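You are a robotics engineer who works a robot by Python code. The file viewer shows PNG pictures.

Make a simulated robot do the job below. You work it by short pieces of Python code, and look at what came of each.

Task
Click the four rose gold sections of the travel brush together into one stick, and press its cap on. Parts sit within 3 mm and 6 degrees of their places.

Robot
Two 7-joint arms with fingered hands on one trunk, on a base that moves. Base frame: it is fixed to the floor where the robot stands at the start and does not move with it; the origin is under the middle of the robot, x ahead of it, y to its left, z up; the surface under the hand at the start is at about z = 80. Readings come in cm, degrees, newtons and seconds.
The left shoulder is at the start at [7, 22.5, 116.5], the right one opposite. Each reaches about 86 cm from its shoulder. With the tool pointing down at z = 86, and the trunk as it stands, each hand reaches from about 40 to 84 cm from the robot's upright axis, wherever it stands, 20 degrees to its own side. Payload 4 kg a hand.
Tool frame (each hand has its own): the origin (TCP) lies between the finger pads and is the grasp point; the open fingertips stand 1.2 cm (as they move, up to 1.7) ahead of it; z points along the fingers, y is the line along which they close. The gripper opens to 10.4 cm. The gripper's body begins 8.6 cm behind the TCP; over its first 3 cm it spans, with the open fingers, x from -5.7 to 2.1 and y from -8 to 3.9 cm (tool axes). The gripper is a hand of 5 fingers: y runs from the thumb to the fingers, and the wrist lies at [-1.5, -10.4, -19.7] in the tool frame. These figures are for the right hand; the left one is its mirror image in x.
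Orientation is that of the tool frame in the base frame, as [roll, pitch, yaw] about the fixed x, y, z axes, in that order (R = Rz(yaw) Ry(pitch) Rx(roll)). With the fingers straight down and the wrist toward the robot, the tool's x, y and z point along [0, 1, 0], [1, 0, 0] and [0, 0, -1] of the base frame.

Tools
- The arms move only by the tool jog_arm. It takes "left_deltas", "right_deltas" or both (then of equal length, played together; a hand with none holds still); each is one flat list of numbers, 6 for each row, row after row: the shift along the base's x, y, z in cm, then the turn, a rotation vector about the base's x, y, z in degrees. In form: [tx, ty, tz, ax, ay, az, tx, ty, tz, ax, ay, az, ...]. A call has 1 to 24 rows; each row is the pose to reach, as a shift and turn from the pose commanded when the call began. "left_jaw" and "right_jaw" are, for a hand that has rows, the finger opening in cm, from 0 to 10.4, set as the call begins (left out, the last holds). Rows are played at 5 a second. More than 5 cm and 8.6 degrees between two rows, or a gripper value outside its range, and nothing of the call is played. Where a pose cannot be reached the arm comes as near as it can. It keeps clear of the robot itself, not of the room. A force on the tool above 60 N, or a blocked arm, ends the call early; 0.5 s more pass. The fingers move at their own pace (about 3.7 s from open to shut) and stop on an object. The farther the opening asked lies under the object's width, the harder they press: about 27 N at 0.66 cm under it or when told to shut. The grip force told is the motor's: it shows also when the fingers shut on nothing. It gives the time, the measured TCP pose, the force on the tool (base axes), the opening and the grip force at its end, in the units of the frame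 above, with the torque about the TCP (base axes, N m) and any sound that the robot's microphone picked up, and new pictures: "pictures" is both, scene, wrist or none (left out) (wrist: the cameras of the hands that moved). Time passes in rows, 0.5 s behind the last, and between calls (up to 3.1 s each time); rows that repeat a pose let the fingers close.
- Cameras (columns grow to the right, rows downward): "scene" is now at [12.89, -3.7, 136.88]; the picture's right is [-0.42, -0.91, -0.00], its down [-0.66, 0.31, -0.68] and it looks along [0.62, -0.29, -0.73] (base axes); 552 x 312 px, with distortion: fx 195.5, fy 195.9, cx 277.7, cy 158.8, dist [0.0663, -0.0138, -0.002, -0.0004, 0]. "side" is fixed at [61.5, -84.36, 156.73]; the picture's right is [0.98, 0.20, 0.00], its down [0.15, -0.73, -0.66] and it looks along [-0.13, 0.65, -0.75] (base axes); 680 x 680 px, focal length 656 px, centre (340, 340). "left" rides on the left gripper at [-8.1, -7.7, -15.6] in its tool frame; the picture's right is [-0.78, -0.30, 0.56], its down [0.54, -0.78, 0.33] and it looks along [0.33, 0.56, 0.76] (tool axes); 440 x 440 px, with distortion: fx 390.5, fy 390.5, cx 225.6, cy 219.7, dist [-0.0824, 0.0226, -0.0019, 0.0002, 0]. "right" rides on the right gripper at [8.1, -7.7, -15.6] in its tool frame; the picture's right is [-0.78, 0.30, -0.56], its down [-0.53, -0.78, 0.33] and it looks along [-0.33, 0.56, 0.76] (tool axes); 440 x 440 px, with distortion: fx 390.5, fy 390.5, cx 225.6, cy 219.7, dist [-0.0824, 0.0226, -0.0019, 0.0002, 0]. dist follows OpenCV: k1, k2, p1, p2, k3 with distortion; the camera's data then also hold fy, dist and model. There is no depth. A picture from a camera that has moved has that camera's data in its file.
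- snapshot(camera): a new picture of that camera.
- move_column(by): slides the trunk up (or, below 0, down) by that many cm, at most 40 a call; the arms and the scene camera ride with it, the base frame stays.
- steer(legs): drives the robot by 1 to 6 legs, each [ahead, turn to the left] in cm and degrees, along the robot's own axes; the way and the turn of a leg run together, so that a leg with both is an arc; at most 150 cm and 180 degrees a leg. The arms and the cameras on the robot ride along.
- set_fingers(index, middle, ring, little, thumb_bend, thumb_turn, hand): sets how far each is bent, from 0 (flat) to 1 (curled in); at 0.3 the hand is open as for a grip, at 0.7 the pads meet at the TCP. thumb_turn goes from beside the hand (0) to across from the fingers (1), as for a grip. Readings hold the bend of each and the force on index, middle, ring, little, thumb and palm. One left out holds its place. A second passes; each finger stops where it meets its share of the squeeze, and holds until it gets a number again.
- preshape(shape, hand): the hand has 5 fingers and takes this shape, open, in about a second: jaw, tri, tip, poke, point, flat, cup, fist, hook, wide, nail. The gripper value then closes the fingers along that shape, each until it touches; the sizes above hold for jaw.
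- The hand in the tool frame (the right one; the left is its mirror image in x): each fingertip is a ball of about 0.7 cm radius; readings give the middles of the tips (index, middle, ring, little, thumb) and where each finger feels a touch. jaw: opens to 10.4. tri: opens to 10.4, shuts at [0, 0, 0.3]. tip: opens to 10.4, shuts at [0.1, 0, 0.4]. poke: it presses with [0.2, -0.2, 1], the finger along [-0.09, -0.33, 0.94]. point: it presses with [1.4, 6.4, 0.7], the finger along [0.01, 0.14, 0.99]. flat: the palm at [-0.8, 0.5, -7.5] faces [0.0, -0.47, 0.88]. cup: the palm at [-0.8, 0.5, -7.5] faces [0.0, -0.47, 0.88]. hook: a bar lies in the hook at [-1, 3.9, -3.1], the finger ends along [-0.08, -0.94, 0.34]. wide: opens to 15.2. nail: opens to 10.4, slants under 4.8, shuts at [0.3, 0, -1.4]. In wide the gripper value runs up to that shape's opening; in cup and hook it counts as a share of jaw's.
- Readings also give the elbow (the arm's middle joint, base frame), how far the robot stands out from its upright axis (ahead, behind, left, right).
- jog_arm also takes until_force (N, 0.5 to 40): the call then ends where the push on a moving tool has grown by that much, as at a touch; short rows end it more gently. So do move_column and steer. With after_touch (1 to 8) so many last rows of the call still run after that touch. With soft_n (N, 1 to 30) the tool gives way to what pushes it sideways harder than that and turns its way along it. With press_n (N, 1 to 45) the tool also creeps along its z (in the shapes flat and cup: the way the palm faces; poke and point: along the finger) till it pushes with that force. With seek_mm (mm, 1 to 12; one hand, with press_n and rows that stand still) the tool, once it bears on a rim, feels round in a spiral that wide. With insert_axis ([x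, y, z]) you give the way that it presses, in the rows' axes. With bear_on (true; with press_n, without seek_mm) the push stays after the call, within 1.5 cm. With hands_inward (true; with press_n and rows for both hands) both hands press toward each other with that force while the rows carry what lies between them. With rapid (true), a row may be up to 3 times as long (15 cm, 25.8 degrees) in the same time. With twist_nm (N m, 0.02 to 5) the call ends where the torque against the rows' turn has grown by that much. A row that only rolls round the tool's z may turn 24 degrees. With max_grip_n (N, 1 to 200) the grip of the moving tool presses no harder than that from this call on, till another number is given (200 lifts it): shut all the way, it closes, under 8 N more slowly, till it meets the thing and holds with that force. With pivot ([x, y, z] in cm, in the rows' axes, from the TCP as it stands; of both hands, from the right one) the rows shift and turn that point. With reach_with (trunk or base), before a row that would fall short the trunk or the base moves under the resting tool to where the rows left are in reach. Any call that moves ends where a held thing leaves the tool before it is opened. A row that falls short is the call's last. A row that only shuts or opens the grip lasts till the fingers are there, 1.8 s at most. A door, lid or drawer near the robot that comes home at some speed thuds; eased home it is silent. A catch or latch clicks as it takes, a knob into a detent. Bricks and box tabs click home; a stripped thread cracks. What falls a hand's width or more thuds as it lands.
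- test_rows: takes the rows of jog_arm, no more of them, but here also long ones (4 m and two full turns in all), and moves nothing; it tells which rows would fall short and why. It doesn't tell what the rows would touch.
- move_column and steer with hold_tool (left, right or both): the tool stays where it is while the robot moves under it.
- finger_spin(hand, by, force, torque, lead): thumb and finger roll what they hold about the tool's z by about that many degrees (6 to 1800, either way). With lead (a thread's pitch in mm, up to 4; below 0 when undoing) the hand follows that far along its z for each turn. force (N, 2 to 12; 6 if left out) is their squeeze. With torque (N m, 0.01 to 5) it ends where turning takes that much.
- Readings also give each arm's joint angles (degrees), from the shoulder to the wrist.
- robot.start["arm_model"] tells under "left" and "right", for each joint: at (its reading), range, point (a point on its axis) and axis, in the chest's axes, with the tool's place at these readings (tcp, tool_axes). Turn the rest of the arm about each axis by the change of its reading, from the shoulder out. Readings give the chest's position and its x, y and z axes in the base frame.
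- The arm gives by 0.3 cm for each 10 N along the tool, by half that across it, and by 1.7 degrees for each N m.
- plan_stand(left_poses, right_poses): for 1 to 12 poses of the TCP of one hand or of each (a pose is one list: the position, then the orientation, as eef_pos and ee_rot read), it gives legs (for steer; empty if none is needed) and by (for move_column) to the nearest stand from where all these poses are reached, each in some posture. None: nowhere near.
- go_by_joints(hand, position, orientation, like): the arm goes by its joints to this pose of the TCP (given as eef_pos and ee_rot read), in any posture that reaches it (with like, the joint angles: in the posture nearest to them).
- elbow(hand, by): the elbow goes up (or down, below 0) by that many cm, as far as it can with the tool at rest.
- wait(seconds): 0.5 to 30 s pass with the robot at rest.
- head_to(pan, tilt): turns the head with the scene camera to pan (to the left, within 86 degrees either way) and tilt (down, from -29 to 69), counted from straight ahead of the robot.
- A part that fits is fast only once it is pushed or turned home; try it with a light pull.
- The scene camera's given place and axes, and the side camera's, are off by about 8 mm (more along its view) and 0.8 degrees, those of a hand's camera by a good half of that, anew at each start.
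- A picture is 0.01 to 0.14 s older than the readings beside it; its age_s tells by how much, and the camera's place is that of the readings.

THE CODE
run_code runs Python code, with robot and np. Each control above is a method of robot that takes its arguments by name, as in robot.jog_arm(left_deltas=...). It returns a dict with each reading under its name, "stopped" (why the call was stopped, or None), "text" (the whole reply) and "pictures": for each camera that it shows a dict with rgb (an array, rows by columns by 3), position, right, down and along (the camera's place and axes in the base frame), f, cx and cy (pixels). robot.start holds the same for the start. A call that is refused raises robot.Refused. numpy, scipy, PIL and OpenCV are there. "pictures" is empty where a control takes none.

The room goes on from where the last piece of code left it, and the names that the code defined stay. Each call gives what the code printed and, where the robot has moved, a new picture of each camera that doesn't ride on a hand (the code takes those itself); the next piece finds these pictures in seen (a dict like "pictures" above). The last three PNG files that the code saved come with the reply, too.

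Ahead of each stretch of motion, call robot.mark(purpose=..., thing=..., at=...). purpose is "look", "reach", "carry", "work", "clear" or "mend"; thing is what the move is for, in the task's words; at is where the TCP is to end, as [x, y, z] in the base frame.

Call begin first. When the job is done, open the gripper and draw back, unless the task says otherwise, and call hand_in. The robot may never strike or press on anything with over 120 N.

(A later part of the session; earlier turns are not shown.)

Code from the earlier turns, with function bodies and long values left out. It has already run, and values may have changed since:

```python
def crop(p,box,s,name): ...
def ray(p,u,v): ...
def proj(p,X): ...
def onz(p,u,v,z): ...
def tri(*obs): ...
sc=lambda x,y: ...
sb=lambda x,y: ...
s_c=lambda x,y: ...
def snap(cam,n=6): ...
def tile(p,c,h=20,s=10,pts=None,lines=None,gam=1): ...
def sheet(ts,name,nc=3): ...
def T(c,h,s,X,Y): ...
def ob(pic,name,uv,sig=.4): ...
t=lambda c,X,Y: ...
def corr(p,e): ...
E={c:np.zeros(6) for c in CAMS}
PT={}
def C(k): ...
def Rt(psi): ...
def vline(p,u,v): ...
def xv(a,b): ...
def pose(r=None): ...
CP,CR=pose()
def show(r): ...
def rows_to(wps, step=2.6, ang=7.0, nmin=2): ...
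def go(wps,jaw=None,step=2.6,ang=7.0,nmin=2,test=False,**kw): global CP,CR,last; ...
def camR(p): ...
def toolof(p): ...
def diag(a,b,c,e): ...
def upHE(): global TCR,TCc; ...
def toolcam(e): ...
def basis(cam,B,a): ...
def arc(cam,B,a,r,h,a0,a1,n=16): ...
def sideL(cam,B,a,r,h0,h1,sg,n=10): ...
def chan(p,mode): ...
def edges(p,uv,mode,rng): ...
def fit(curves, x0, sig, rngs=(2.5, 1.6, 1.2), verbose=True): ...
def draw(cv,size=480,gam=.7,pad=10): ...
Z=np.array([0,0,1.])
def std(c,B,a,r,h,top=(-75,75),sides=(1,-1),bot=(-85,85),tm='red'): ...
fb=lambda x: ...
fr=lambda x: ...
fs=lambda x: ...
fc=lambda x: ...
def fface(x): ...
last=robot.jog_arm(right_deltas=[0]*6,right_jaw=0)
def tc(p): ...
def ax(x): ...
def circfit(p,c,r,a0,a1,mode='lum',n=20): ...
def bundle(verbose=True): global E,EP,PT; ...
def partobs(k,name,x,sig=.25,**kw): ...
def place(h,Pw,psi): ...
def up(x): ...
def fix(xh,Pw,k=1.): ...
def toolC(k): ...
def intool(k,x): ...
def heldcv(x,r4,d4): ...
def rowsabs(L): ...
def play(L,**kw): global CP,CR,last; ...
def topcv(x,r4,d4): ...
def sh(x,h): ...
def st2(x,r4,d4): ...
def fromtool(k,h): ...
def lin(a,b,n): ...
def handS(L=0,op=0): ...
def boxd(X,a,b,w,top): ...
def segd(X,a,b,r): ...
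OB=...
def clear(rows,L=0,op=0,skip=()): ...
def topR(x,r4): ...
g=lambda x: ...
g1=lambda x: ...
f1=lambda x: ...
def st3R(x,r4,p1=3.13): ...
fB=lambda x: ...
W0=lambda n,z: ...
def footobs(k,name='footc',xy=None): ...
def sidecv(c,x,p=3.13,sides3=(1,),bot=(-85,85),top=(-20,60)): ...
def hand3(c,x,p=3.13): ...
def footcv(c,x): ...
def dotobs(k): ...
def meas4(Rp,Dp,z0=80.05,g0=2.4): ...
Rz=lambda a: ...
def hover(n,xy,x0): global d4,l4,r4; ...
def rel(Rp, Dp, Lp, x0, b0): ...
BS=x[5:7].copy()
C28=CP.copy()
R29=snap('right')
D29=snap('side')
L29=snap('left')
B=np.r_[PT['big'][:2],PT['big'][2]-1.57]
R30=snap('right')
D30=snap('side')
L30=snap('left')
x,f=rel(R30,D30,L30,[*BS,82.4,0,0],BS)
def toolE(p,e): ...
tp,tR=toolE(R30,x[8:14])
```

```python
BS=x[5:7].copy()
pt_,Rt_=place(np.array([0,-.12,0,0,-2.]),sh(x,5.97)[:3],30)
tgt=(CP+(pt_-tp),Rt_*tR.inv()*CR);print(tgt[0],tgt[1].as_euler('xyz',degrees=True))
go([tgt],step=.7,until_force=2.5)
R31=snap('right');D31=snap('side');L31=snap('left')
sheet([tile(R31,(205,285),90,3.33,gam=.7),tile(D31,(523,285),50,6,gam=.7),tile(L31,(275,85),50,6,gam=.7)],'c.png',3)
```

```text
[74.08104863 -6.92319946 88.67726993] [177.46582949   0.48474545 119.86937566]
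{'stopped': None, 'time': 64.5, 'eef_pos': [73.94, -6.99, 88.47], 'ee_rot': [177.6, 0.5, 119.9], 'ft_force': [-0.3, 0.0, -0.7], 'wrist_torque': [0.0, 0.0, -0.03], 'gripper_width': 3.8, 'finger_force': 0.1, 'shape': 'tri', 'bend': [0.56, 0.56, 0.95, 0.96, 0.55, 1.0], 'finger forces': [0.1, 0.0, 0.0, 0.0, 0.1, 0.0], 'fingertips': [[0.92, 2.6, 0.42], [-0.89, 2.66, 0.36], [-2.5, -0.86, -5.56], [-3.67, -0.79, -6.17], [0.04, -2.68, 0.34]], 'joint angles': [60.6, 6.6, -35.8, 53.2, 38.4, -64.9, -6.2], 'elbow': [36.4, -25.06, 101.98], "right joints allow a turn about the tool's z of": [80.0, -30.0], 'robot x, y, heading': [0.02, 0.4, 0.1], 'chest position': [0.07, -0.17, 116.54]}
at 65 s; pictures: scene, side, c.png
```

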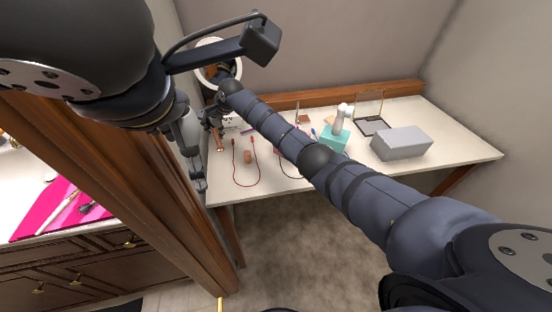

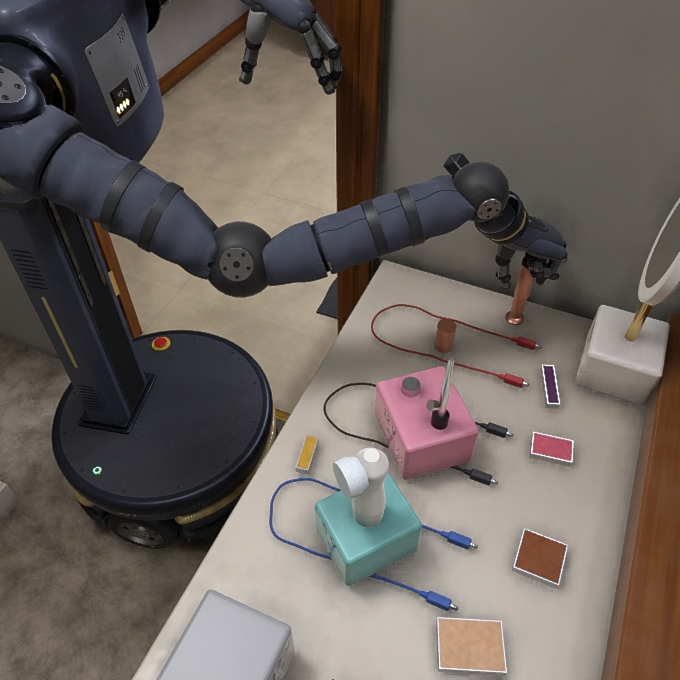

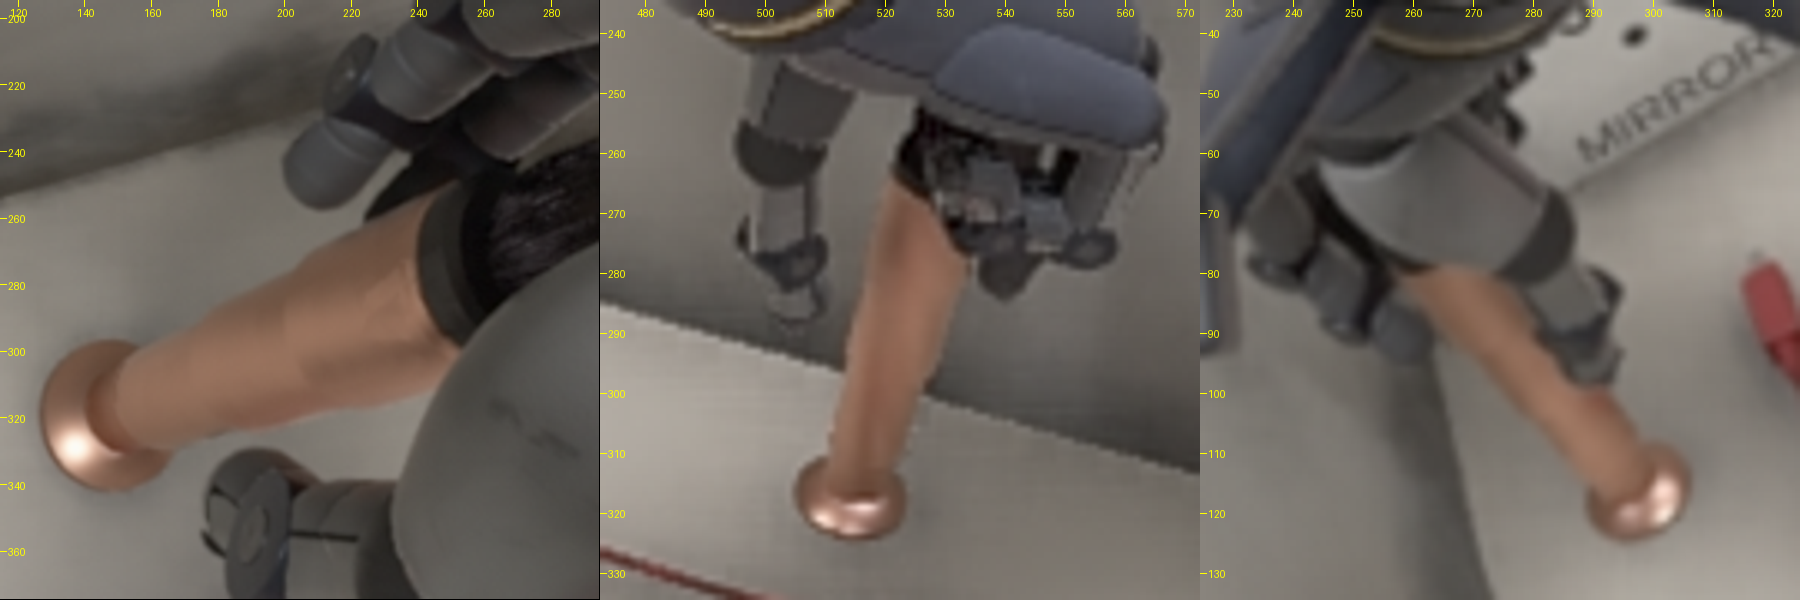

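```python
xs0=x[:8].copy()
def f(e):
    r4=corr(R31,E['right']+e);return footcv(r4,np.r_[xs0[5:8],0,0])+hand3(r4,xs0)[:-1]
e=fit(f,[0]*6,[.07]*3+[.12]*3,(6,3,1.2));tp,tR=toolE(R31,e);q=tR.inv().apply(sh(xs0,5.61)[:3]-tp);print(tp,q)
sheet(draw(f(e),600),'a.png')
dv=tR.apply([q[0],q[1]+.1,0]);dv[2]=0;print(dv)
assert np.linalg.norm(dv)<.45
play([(CP+dv,CR)]*6,right_jaw=0,max_grip_n=16)
R32=snap('right');D32=snap('side');L32=snap('left')
sheet([tile(R32,(205,285),90,3.33,gam=.7),tile(D32,(523,285),50,6,gam=.7),tile(L32,(275,85),50,6,gam=.7)],'c.png',3)
```

```text
[ 0.082 -0.062  0.338 -0.171 -0.64  -0.058] sd [0.038 0.037 0.07  0.113 0.134 0.125] rms px 0.34 79 / 80
[74.01391685 -6.95384728 88.1946419 ] [-0.15645677  0.06053492  0.24408505]
[ 0.21723935 -0.05489465  0.        ]
{'stopped': None, 'time': 66.2, 'eef_pos': [74.2, -7.14, 88.55], 'ee_rot': [177.6, 0.5, 119.8], 'ft_force': [-0.4, -0.7, 0.3], 'mean force': [0.02, 0.12, 0.03], 'wrist_torque': [-0.04, -0.04, 0.0], 'gripper_width': 1.67, 'finger_force': 9.7, 'shape': 'tri', 'bend': [0.65, 0.65, 0.96, 0.97, 0.62, 1.0], 'finger forces': [3.0, 3.5, 0.0, 0.0, 6.5, 0.0], 'fingertips': [[0.91, 1.28, 0.38], [-0.85, 1.42, 0.41], [-2.48, -0.74, -5.64], [-3.67, -0.79, -6.3], [-0.01, -1.65, 0.24]], 'touch': [[0.57, 0.87, 0.35], [-0.71, 0.92, 0.28], None, None, [0.03, -1.23, 0.25]], 'joint angles': [61.1, 6.3, -35.7, 52.0, 38.6, -64.5, -6.8], 'elbow': [36.84, -24.83, 102.22], "right joints allow a turn about the tool's z of": [80.0, -30.0], 'robot x, y, heading': [0.02, 0.4, 0.1], 'chest position': [0.08, -0.15, 116.54]}
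at 66 s; pictures: scene, side, a.png, c.png
```

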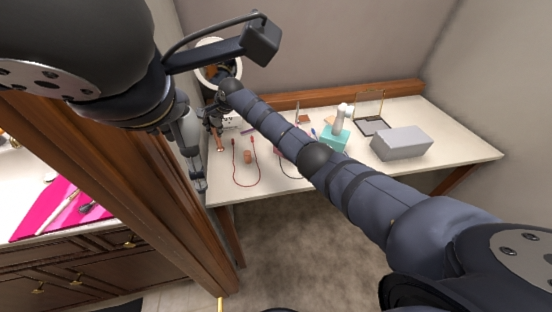

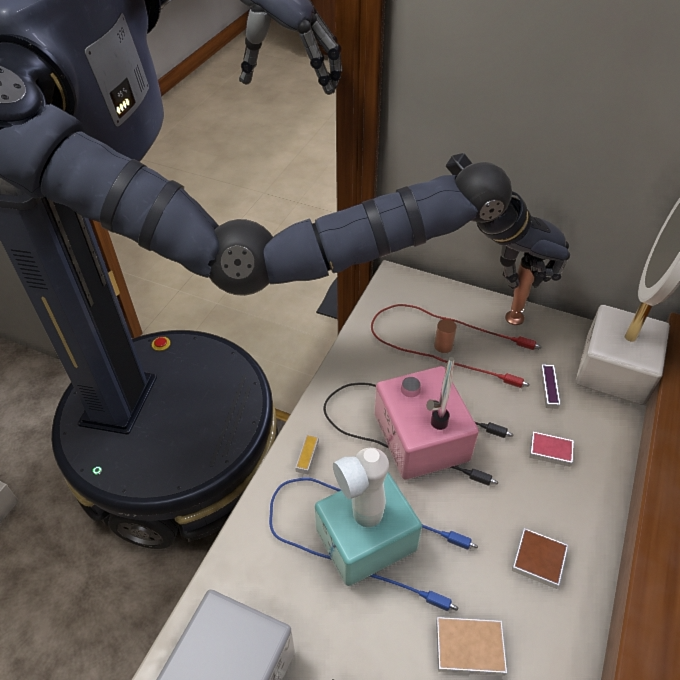

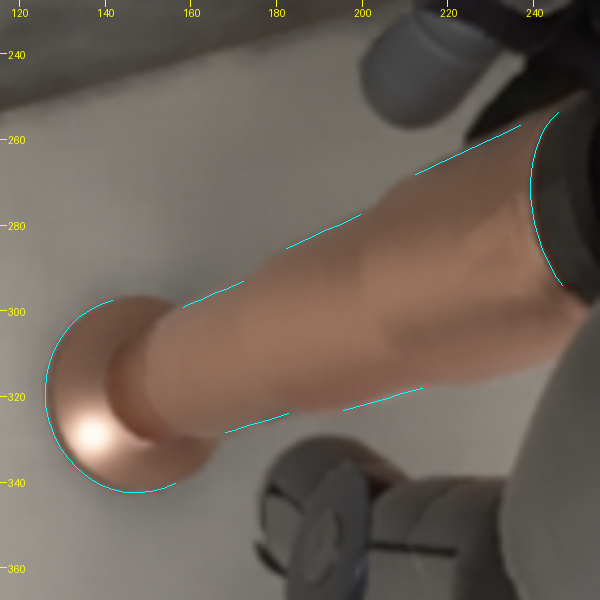

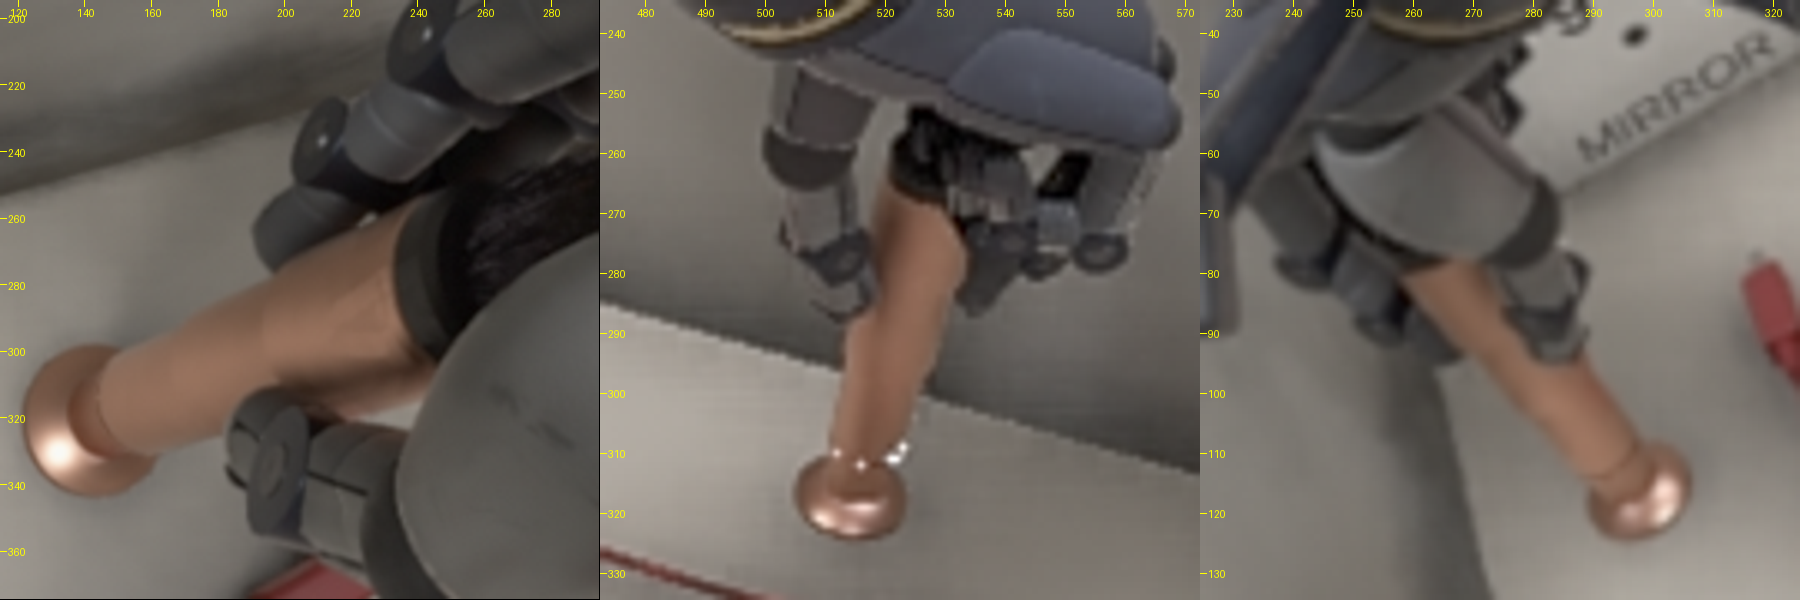

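```python
robot.mark(purpose='work',thing='click the three sections onto the foot section',at=[74.2,-7.05,88.3])
C32=CP.copy()
play([(CP,CR)]+[(CP+[0,0,-.15*(i+1)],CR) for i in range(9)],until_force=15)
R33=snap('right');D33=snap('side');L33=snap('left')
sheet([tile(R33,(205,285),90,3.33,gam=.7),tile(D33,(523,285),50,6,gam=.7),tile(L33,(275,85),50,6,gam=.7)],'c.png',3)
```

```text
{'stopped': None, 'time': 68.6, 'eef_pos': [74.11, -7.06, 88.26], 'ee_rot': [177.0, 0.7, 119.8], 'ft_force': [0.6, -0.5, 11.8], 'wrist_torque': [-0.01, 0.04, 0.03], 'gripper_width': 1.69, 'finger_force': 16.4, 'shape': 'tri', 'bend': [0.66, 0.66, 1.0, 1.0, 0.62, 1.0], 'finger forces': [8.5, 8.7, 0.0, 0.0, 16.0, 0.1], 'fingertips': [[0.81, 1.21, 0.27], [-0.89, 1.31, 0.3], [-2.59, -0.4, -6.63], [-3.73, -0.52, -7.01], [-0.04, -1.59, 0.24]], 'touch': [[0.56, 0.93, 0.26], [-0.74, 0.87, 0.31], None, None, [0.12, -1.09, 0.24]], 'joint angles': [60.8, 6.1, -35.6, 51.3, 38.6, -63.4, -7.3], 'elbow': [36.48, -24.88, 101.85], "right joints allow a turn about the tool's z of": [80.0, -30.0], 'robot x, y, heading': [0.02, 0.4, 0.1], 'chest position': [-0.09, -0.05, 116.53], 'heard': 'snap'}
at 69 s; pictures: scene, side, c.png
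```

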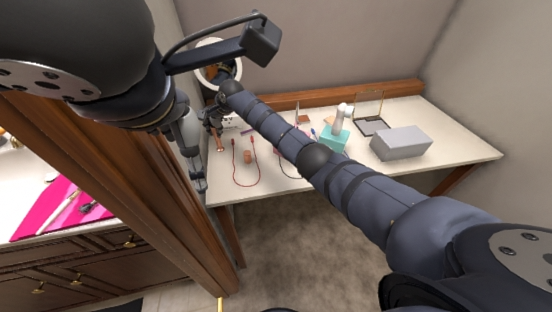

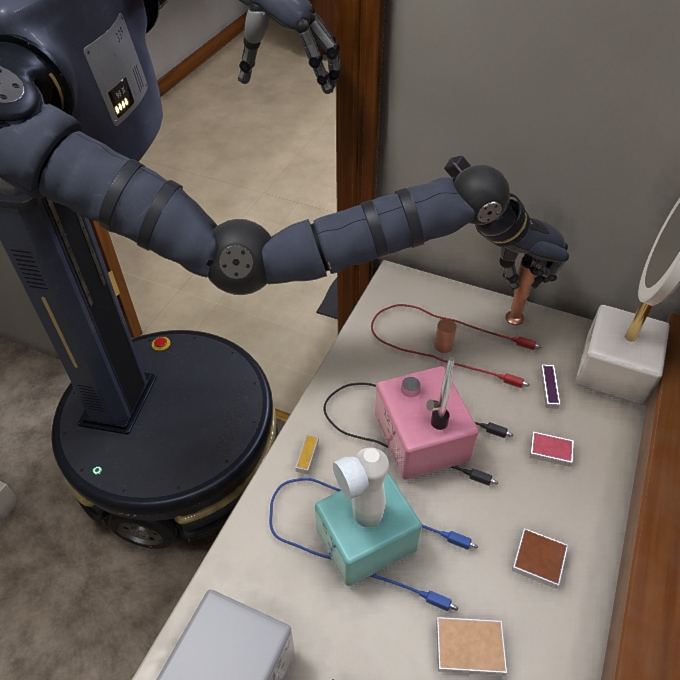

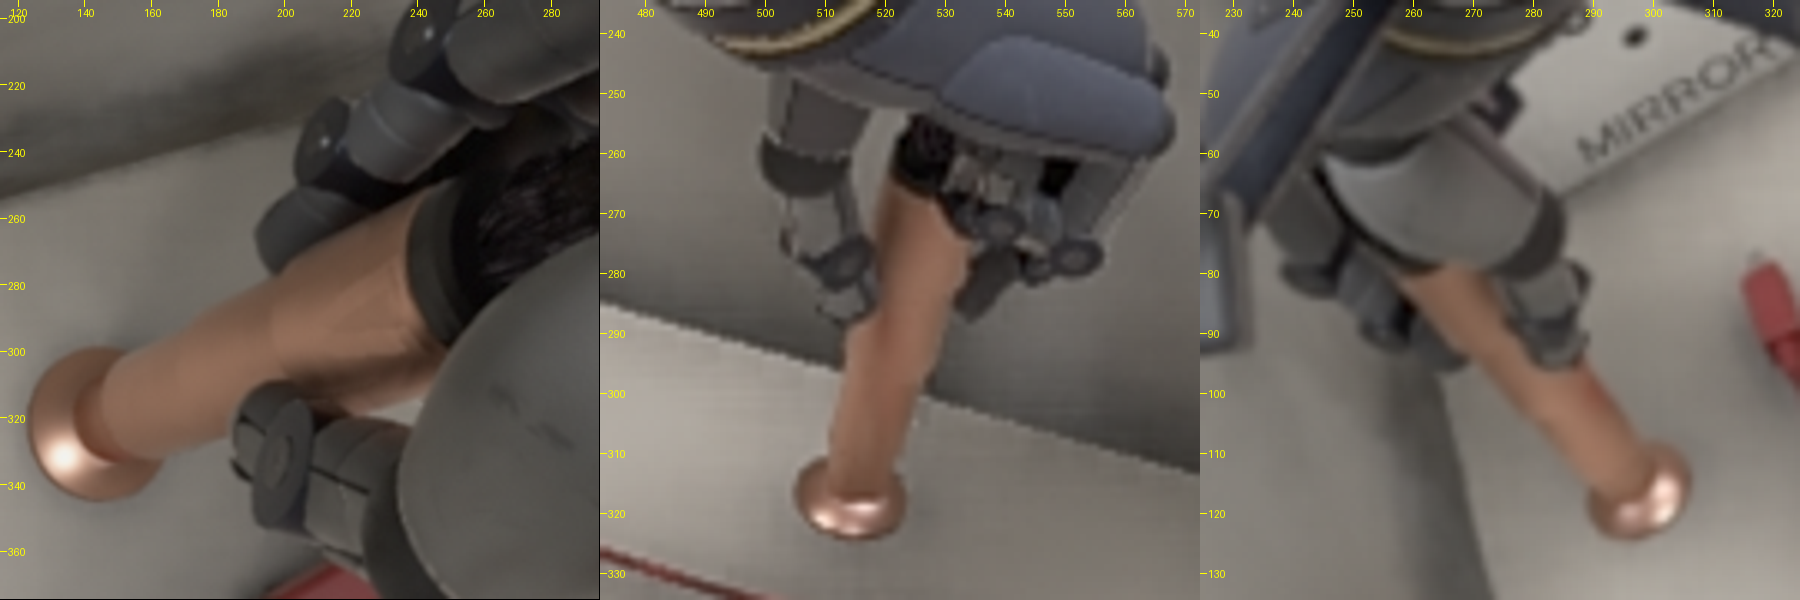

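```python
robot.mark(purpose='work',thing='light pull on the stick to check the foot section',at=[74.2,-7.05,89.0])
play([(C32+[0,0,h],CR) for h in(-.7,-.2,.15,.4)])
R34=snap('right');D34=snap('side');L34=snap('left')
sheet([tile(R34,(205,285),90,3.33,gam=.7),tile(D34,(523,285),50,6,gam=.7),tile(L34,(275,85),50,6,gam=.7)],'c.png',3)
def whole(Rp,Dp,Lp,x0,low=True):
    d4=corr(Dp,E['side'])
    def f(x):
        r4=corr(Rp,E['right']+x[5:11]);l4=corr(Lp,E['left']+x[11:17]);s=sh(x,2.27)
        return footcv(d4,x)+footcv(r4,x)+footcv(l4,x)+hand3(r4,s)[:-1]+sidecv(d4,s,bot=None)[:2]+sidecv(d4,s,bot=None)[2:5:2]+sidecv(l4,s,3.13,(-1,),bot=None)[:2]+std(l4,np.r_[PT['cap'][:2],PT['cap'][2]-2.3],Z,1.41,4.6,top=(95,265),tm='rose')
    x=fit(f,[*x0]+[0]*12,[1,1,.5,5,5]+([.07]*3+[.12]*3)*2,(5,2.5,1.2),False);print(x[:5].round(2));return x,f
x33,_=whole(R33,D33,L33,[*BS,80.08,0,0]);x34,f=whole(R34,D34,L34,[*BS,80.6,0,0]);sheet(draw(f(x34),600),'a.png')
```

```text
{'stopped': None, 'time': 69.8, 'eef_pos': [74.26, -6.95, 89.06], 'ee_rot': [177.5, 0.5, 120.0], 'ft_force': [0.4, 1.3, -0.8], 'wrist_torque': [0.0, -0.01, 0.0], 'gripper_width': 1.71, 'finger_force': 15.3, 'shape': 'tri', 'bend': [0.66, 0.66, 1.0, 1.0, 0.62, 1.0], 'finger forces': [5.4, 6.1, 0.0, 0.0, 9.9, 0.0], 'fingertips': [[0.97, 1.27, 0.38], [-0.77, 1.3, 0.35], [-2.59, -0.4, -6.63], [-3.73, -0.52, -7.01], [-0.03, -1.75, 0.18]], 'touch': [[0.56, 0.94, 0.3], [-0.66, 0.96, 0.17], None, None, [0.17, -1.23, 0.16]], 'joint angles': [61.6, 6.2, -35.5, 52.0, 38.6, -65.1, -6.8], 'elbow': [36.74, -25.0, 102.54], "right joints allow a turn about the tool's z of": [80.0, -30.0], 'robot x, y, heading': [0.02, 0.4, 0.1], 'chest position': [0.0, -0.13, 116.45]}
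[74.16 -7.07 80.15 -0.72  0.09]
[74.29 -7.04 80.86 -1.59 -0.42]
at 70 s; pictures: scene, side, c.png, a.png
```

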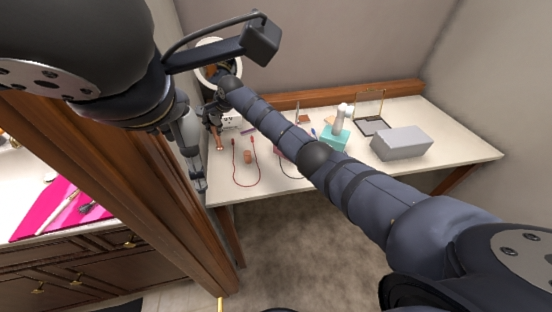

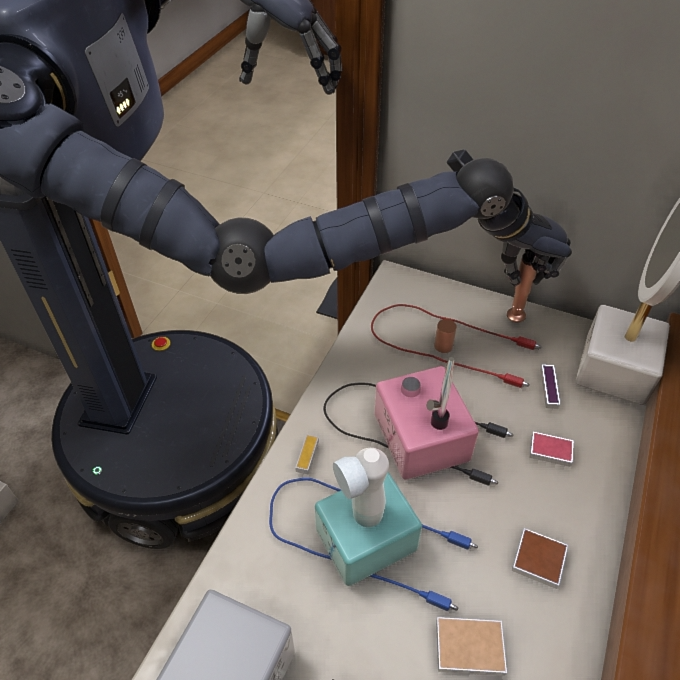

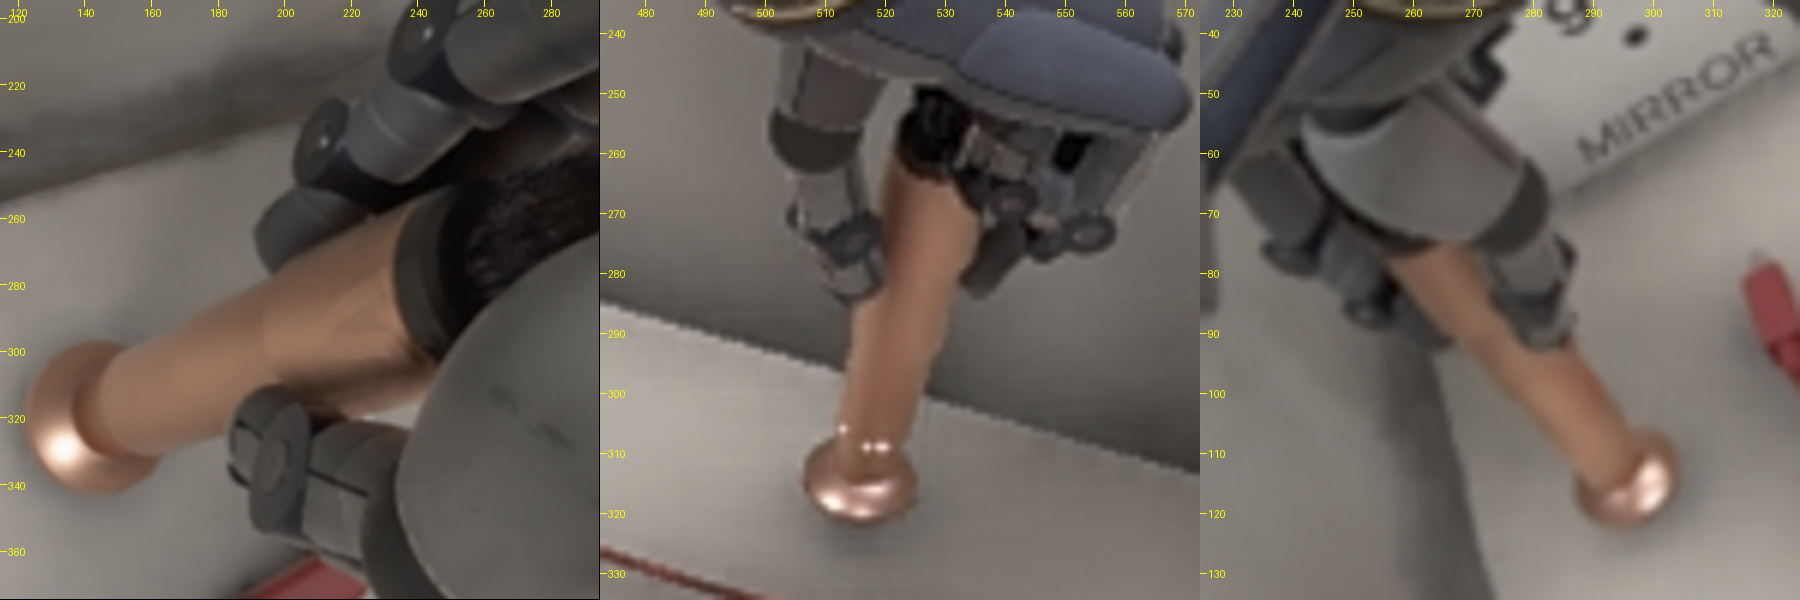

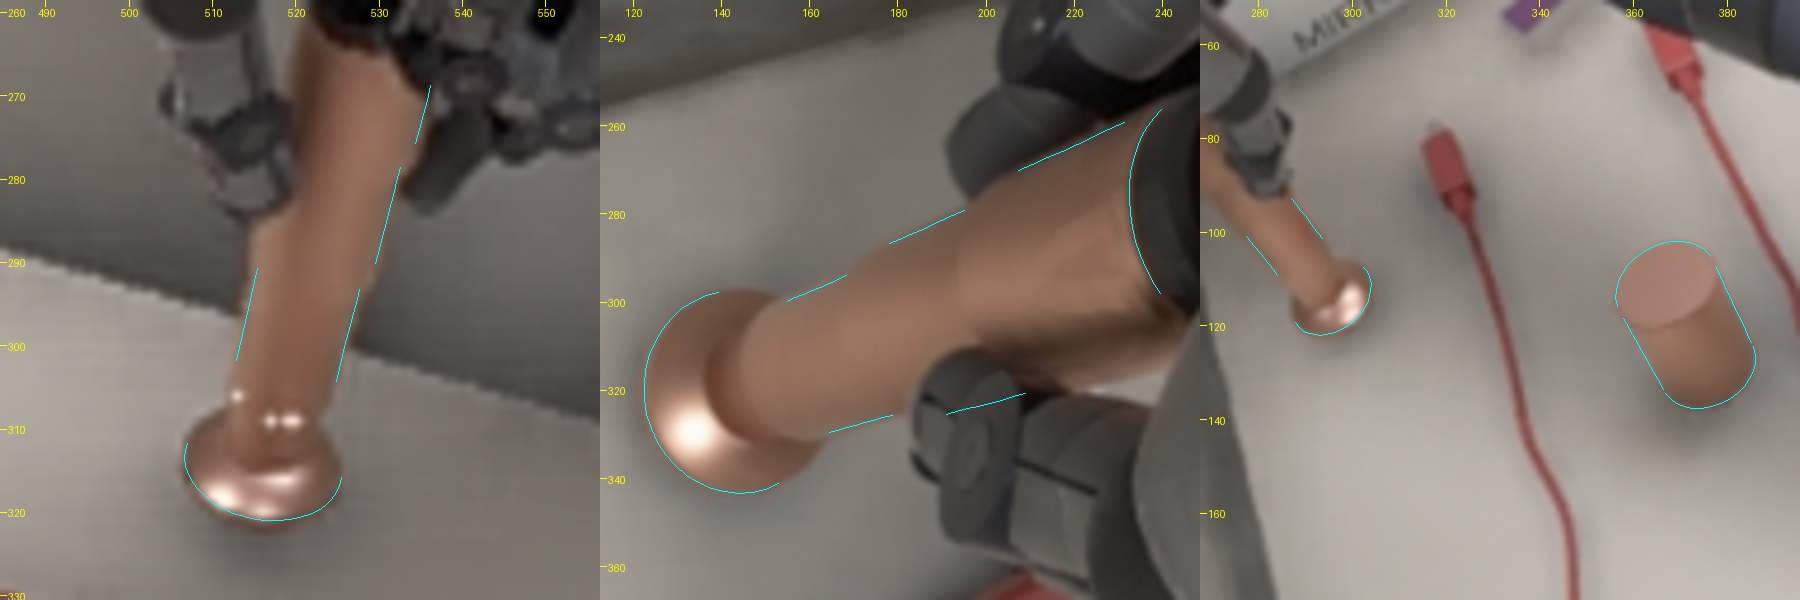

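```python
robot.mark(purpose='carry',thing='stand the joined stick on the desk',at=[74.1,-7.5,88.3])
c0=C32+[-.1,-.45,0]
play([(c0+[0,0,h],CR) for h in(.25,0,-.2,-.35,-.45)],until_force=3)
R35=snap('right');D35=snap('side');L35=snap('left')
sheet([tile(R35,(205,285),90,3.33,gam=.7),tile(D35,(523,285),50,6,gam=.7),tile(L35,(275,85),50,6,gam=.7)],'c.png',3)
def whole(Rp,Dp,Lp,x0):
    d4=corr(Dp,E['side'])
    def f(x):
        r4=corr(Rp,E['right']+x[5:11]);l4=corr(Lp,E['left']+x[11:17]);s=sh(x,2.27);H=hand3(r4,s);Sd=sidecv(d4,s,bot=None)
        return footcv(d4,x)+footcv(r4,x)+footcv(l4,x)+H[:3]+H[4:6]+Sd[:2]+Sd[2:5:2]+sidecv(l4,s,3.13,(-1,),bot=None)[:2]+std(l4,np.r_[PT['cap'][:2],PT['cap'][2]-2.3],Z,1.41,4.6,top=(95,265),tm='rose')
    x=fit(f,[*x0]+[0]*12,[1,1,.5,5,5]+([.07]*3+[.12]*3)*2,(5,2.5,1.2),False);print(x[:5].round(2));return x,f
x35,f=whole(R35,D35,L35,[74.15,-7.5,80.1,0,0])
```

```text
{'stopped': "stopped in row 5 (right hand): the force on the tool changed by as much as was asked; the commanded pose now lies on the row's line, as far along as the tool got", 'time': 71.6, 'eef_pos': [74.14, -7.53, 88.49], 'ee_rot': [177.5, 0.5, 119.9], 'ft_force': [0.5, 1.0, 0.4], 'wrist_torque': [0.0, -0.01, -0.01], 'gripper_width': 1.71, 'finger_force': 16.3, 'shape': 'tri', 'bend': [0.66, 0.66, 1.0, 1.0, 0.62, 1.0], 'finger forces': [7.7, 8.7, 0.0, 0.0, 14.4, 0.0], 'fingertips': [[0.78, 1.18, 0.32], [-0.87, 1.33, 0.27], [-2.59, -0.4, -6.63], [-3.73, -0.52, -7.01], [0.19, -1.73, 0.27]], 'touch': [[0.54, 0.89, 0.26], [-0.68, 0.88, 0.22], None, None, [0.09, -1.23, 0.18]], 'joint angles': [60.8, 6.8, -35.3, 52.2, 38.8, -64.5, -7.3], 'elbow': [36.35, -25.16, 101.55], "right joints allow a turn about the tool's z of": [80.0, -30.0], 'robot x, y, heading': [0.02, 0.4, 0.1],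 'chest position': [-0.03, -0.13, 116.45], 'stopped in row 5 (right hand)': "the force on the tool changed by as much as was asked; the commanded pose now lies on the row's line, as far along as the tool got"}
[74.26 -7.58 80.17 -1.96 -0.04]
at 72 s; pictures: scene, side, c.png
```

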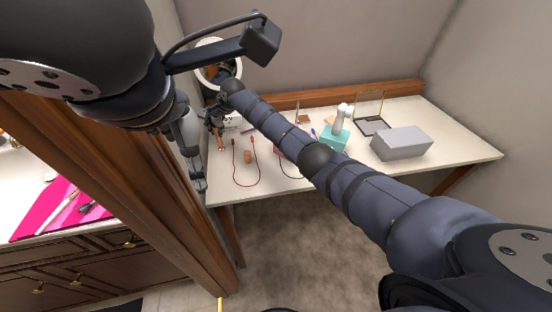

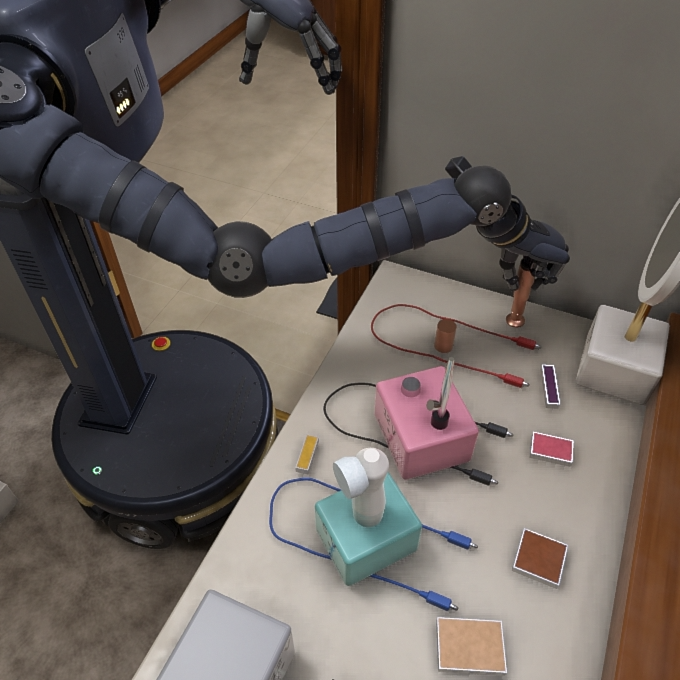

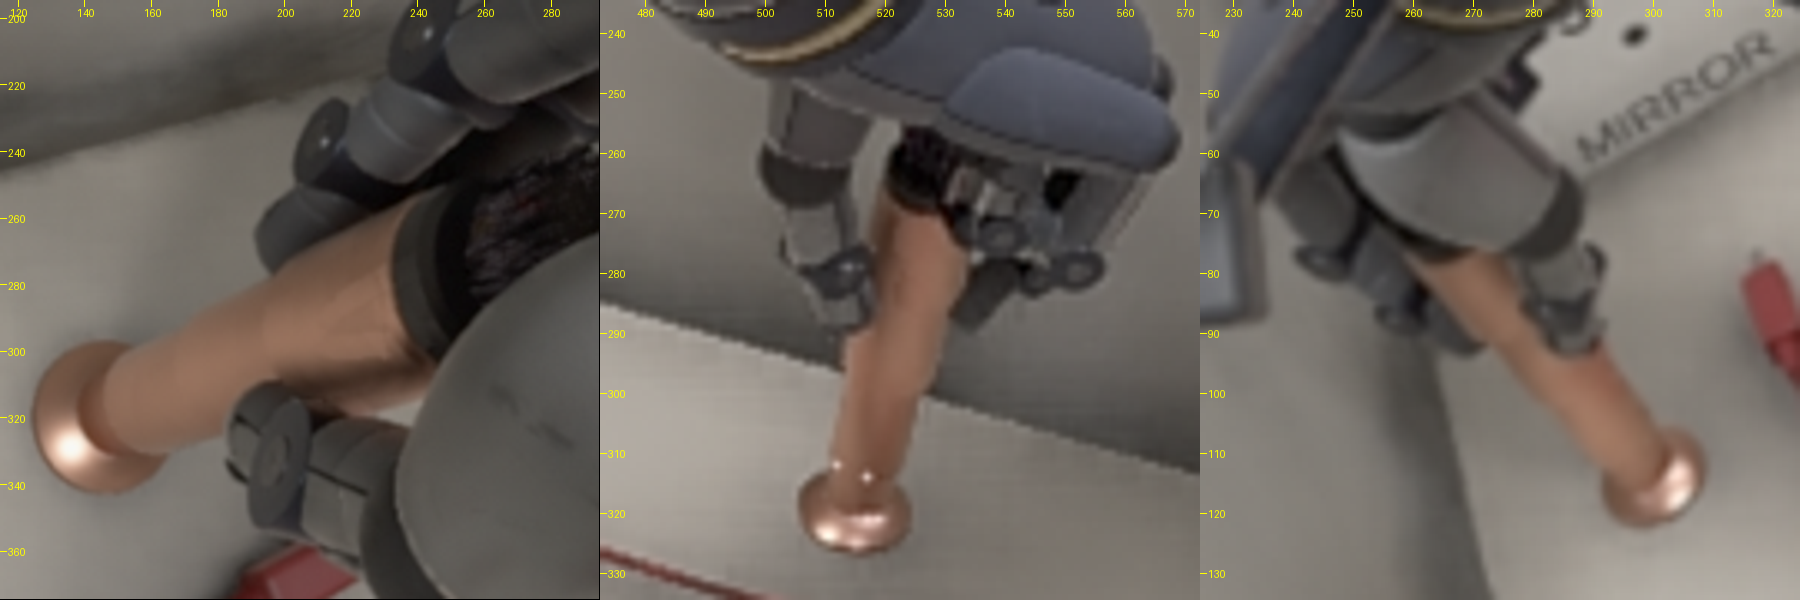

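```python
robot.mark(purpose='clear',thing='joined stick',at=[74.3,-7.5,98.5])
play([(CP+[.2,0,0],CR)]*5,right_jaw=4.3)
R36=snap('right');D36=snap('side');L36=snap('left')
sheet([tile(R36,(205,285),90,3.33,gam=.7),tile(D36,(523,285),50,6,gam=.7),tile(L36,(275,85),50,6,gam=.7)],'c.png',3)
x36,f=whole(R36,D36,L36,[74.25,-7.55,80.1,0,0])
tp,tR=toolE(R36,x36[5:11]);print([tR.inv().apply(sh(x36,h)[:3]-tp).round(2) for h in(8,12,15)])
CAP=PT['cap'][:2].copy();print(PT['cap'])
OB['stick']=lambda X:segd(X,[*x36[:2],80],[*x36[:2],93.9],1.27)
hc0=np.array([-.05,-.05,0,0,-1.5])
W=[(CP+[0,0,4],CR),(CP+[0,0,8],CR),(CP+[-1.2,-.9,10.3],CR),place(hc0,[68,-12,98.3],30),place(hc0,[64.2,-14.7,93],30),place(hc0,[*CAP,87.0],30)]
rows=go(W,step=2.0,test=True);clear(rows,0,1.4);print((CP+rows[:,:3]).round(1))
```

```text
{'stopped': None, 'time': 73.1, 'eef_pos': [74.34, -7.54, 88.44], 'ee_rot': [177.5, 0.5, 120.0], 'ft_force': [-0.3, 0.4, -0.1], 'mean force': [0.03, -0.24, 0.37], 'wrist_torque': [0.0, 0.0, 0.0], 'gripper_width': 4.37, 'finger_force': 0.1, 'shape': 'tri', 'bend': [0.54, 0.54, 0.96, 0.97, 0.51, 1.0], 'finger forces': [0.0, 0.0, 0.0, 0.1, 0.0, 0.1], 'fingertips': [[0.89, 2.76, 0.39], [-0.85, 2.77, 0.36], [-2.48, -0.76, -5.56], [-3.56, -0.81, -6.3], [-0.03, -2.96, 0.21]], 'joint angles': [61.1, 6.5, -35.3, 51.4, 38.8, -64.2, -7.6], 'elbow': [36.58, -25.01, 102.09], "right joints allow a turn about the tool's z of": [80.0, -30.0], 'robot x, y, heading': [0.02, 0.4, 0.1], 'chest position': [-0.01, -0.13, 116.45]}
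[74.28 -7.56 80.12 -0.68 -0.02]
[array([ 0.09, -0.24, -0.11]), array([ 0.07, -0.11, -4.11]), array([ 0.05, -0.01, -7.11])]
[ 63.48120397 -15.1583713   82.32359741]
17 every row is in reach
right fingertips at the last pose, as now bent (base frame): [[65.4, -12.9, 86.5], [66.3, -14.4, 86.5], [64.0, -17.7, 92.4], [64.4, -18.7, 93.1], [60.9, -16.6, 86.6]]
{'teal': 23.1, 'gray': 40.4, 'pink': 7.1, 'face': 21.8, 'air': 11.4, 'wall': 1.1, 'mirror': 7.6, 'cap': 1.6, 'lid': 45.2, 'stick': 0.4}
[[ 74.3  -7.5  89.4]
 [ 74.3  -7.5  91. ]
 [ 74.3  -7.5  93. ]
 [ 74.3  -7.5  95. ]
 [ 74.3  -7.6  96.9]
 [ 73.4  -8.3  98.7]
 [ 72.   -9.2  98.8]
 [ 70.3 -10.4  98.6]
 [ 68.6 -11.6  98.4]
 [ 67.2 -12.5  97.9]
 [ 65.9 -13.4  96.6]
 [ 64.9 -14.2  94.8]
 [ 64.2 -14.6  93. ]
 [ 63.9 -14.9  91.2]
 [ 63.6 -15.   89.3]
 [ 63.5 -15.1  87.7]
 [ 63.5 -15.1  87. ]]
at 73 s; pictures: scene, side, c.png
```

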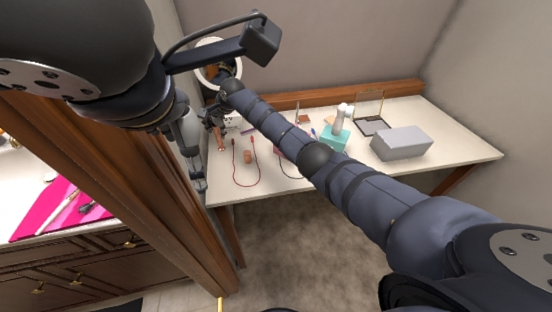

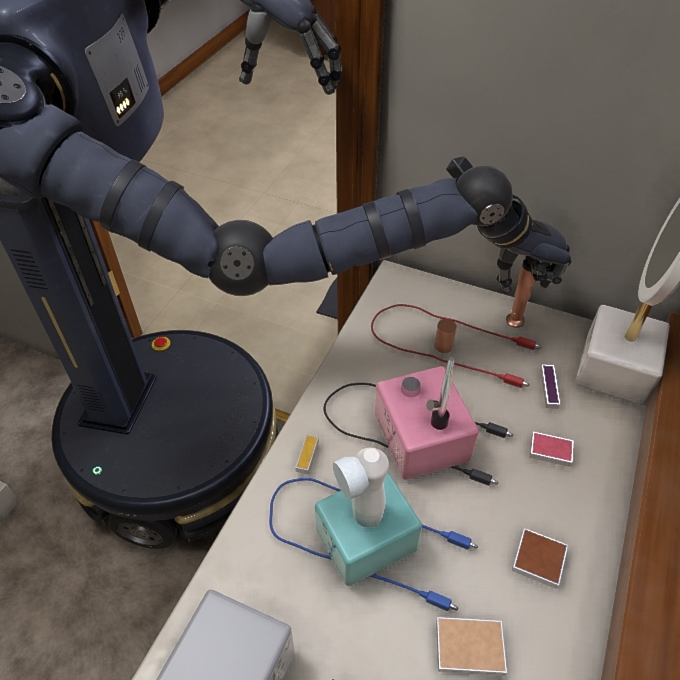

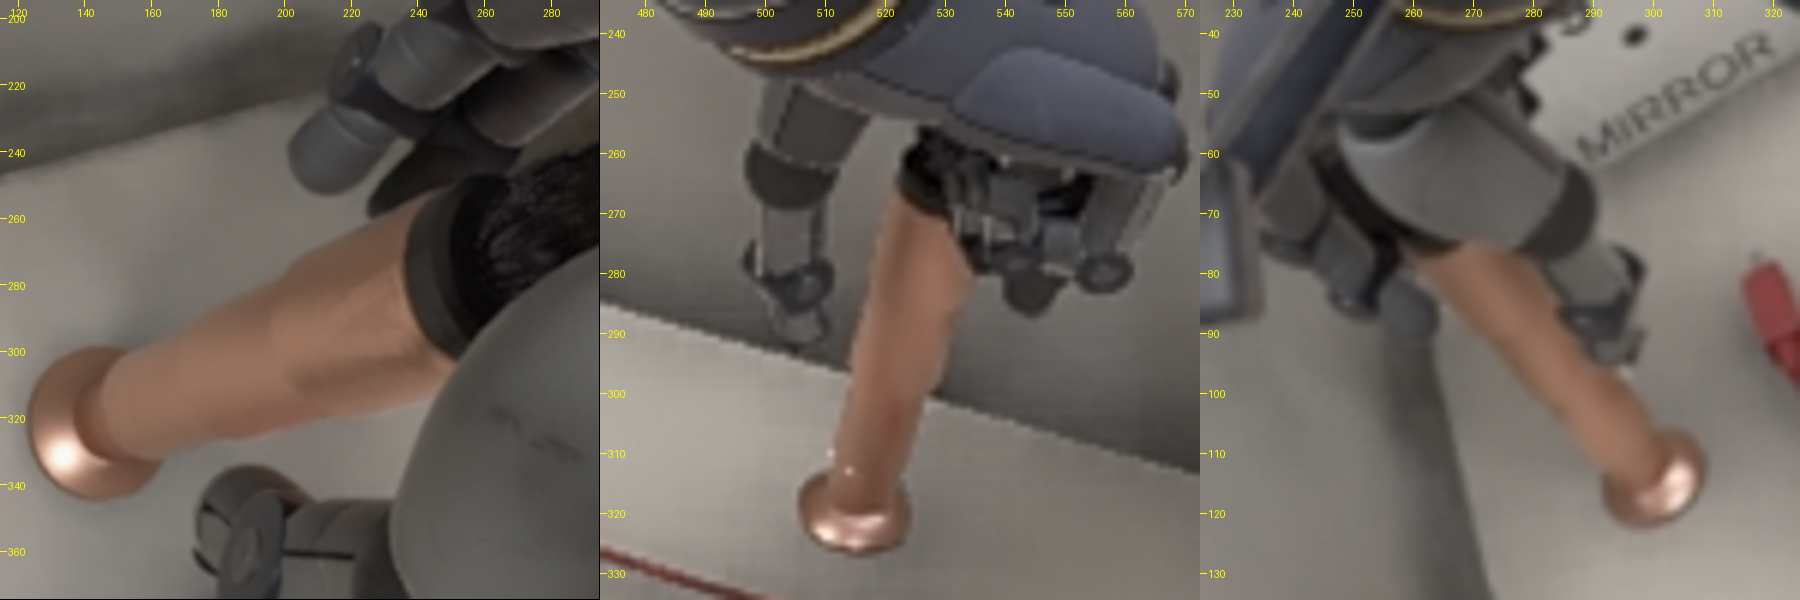

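```python
robot.mark(purpose='reach',thing='cap of the travel brush',at=[63.5,-15.15,83.7])
W=[(CP+[-.1,0,4],CR),(CP+[-.1,0,8.3],CR),(CP+[-1.2,-.9,10.5],CR),place(hc0,[68,-12,98.5],30),place(hc0,[64.1,-14.8,93],30),place(hc0,[*CAP,87.5],30),place(hc0,[*CAP,83.75],30)]
clear(rows_to(W,1.8),0,1.4)
go(W,step=1.8)
R37=snap('right');D37=snap('side');L37=snap('left')
CB=np.r_[CAP,PT['cap'][2]-2.3]
def f(e):
    r4=corr(R37,E['right']+e);return std(r4,CB,Z,1.41,3.4,top=None)+[(r4,arc(r4,CB,Z,1.41,4.6,200,265),'chr')]
e=fit(f,[0]*6,[.07]*3+[.12]*3,(7,3,1.2));tp,tR=toolE(R37,e);q=tR.inv().apply(CB+Z*3.3-tp);print(tp,q)
sheet(draw(f(e),600,pad=30)+[tile(D37,(523,285),50,6,gam=.7),tile(L37,(275,85),50,6,gam=.7)],'a.png')
```

```text
{'teal': 21.5, 'gray': 39.1, 'pink': 6.3, 'face': 21.1, 'air': 10.8, 'wall': 1.1, 'mirror': 7.6, 'cap': 0.4, 'lid': 44.6, 'stick': 0.4}
{'stopped': None, 'time': 77.7, 'eef_pos': [63.38, -15.14, 83.63], 'ee_rot': [178.2, -0.2, 119.8], 'ft_force': [-0.1, 0.1, -0.9], 'wrist_torque': [-0.02, 0.0, 0.02], 'gripper_width': 4.4, 'finger_force': 0.0, 'shape': 'tri', 'bend': [0.54, 0.54, 0.95, 0.96, 0.51, 1.0], 'finger forces': [0.0, 0.1, 0.0, 0.0, 0.1, 0.0], 'fingertips': [[0.89, 2.76, 0.39], [-0.85, 2.77, 0.36], [-2.51, -0.71, -5.54], [-3.58, -0.8, -6.19], [-0.03, -2.96, 0.21]], 'joint angles': [39.2, 23.3, -30.4, 86.6, 39.7, -71.6, -1.7], 'elbow': [27.7, -34.88, 93.39], "right joints allow a turn about the tool's z of": [150.0, -90.0], 'robot x, y, heading': [0.02, 0.4, 0.1], 'chest position': [-0.01, -0.14, 116.45]}
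[ 0.014  0.012  0.022 -0.14  -0.06  -0.035] sd [0.041 0.045 0.042 0.133 0.113 0.121] rms px 0.38 49 / 52
[ 63.27821609 -15.04621213  83.61764251] [-0.19831779  0.1120681   0.29724918]
at 78 s; pictures: scene, side, a.png
```

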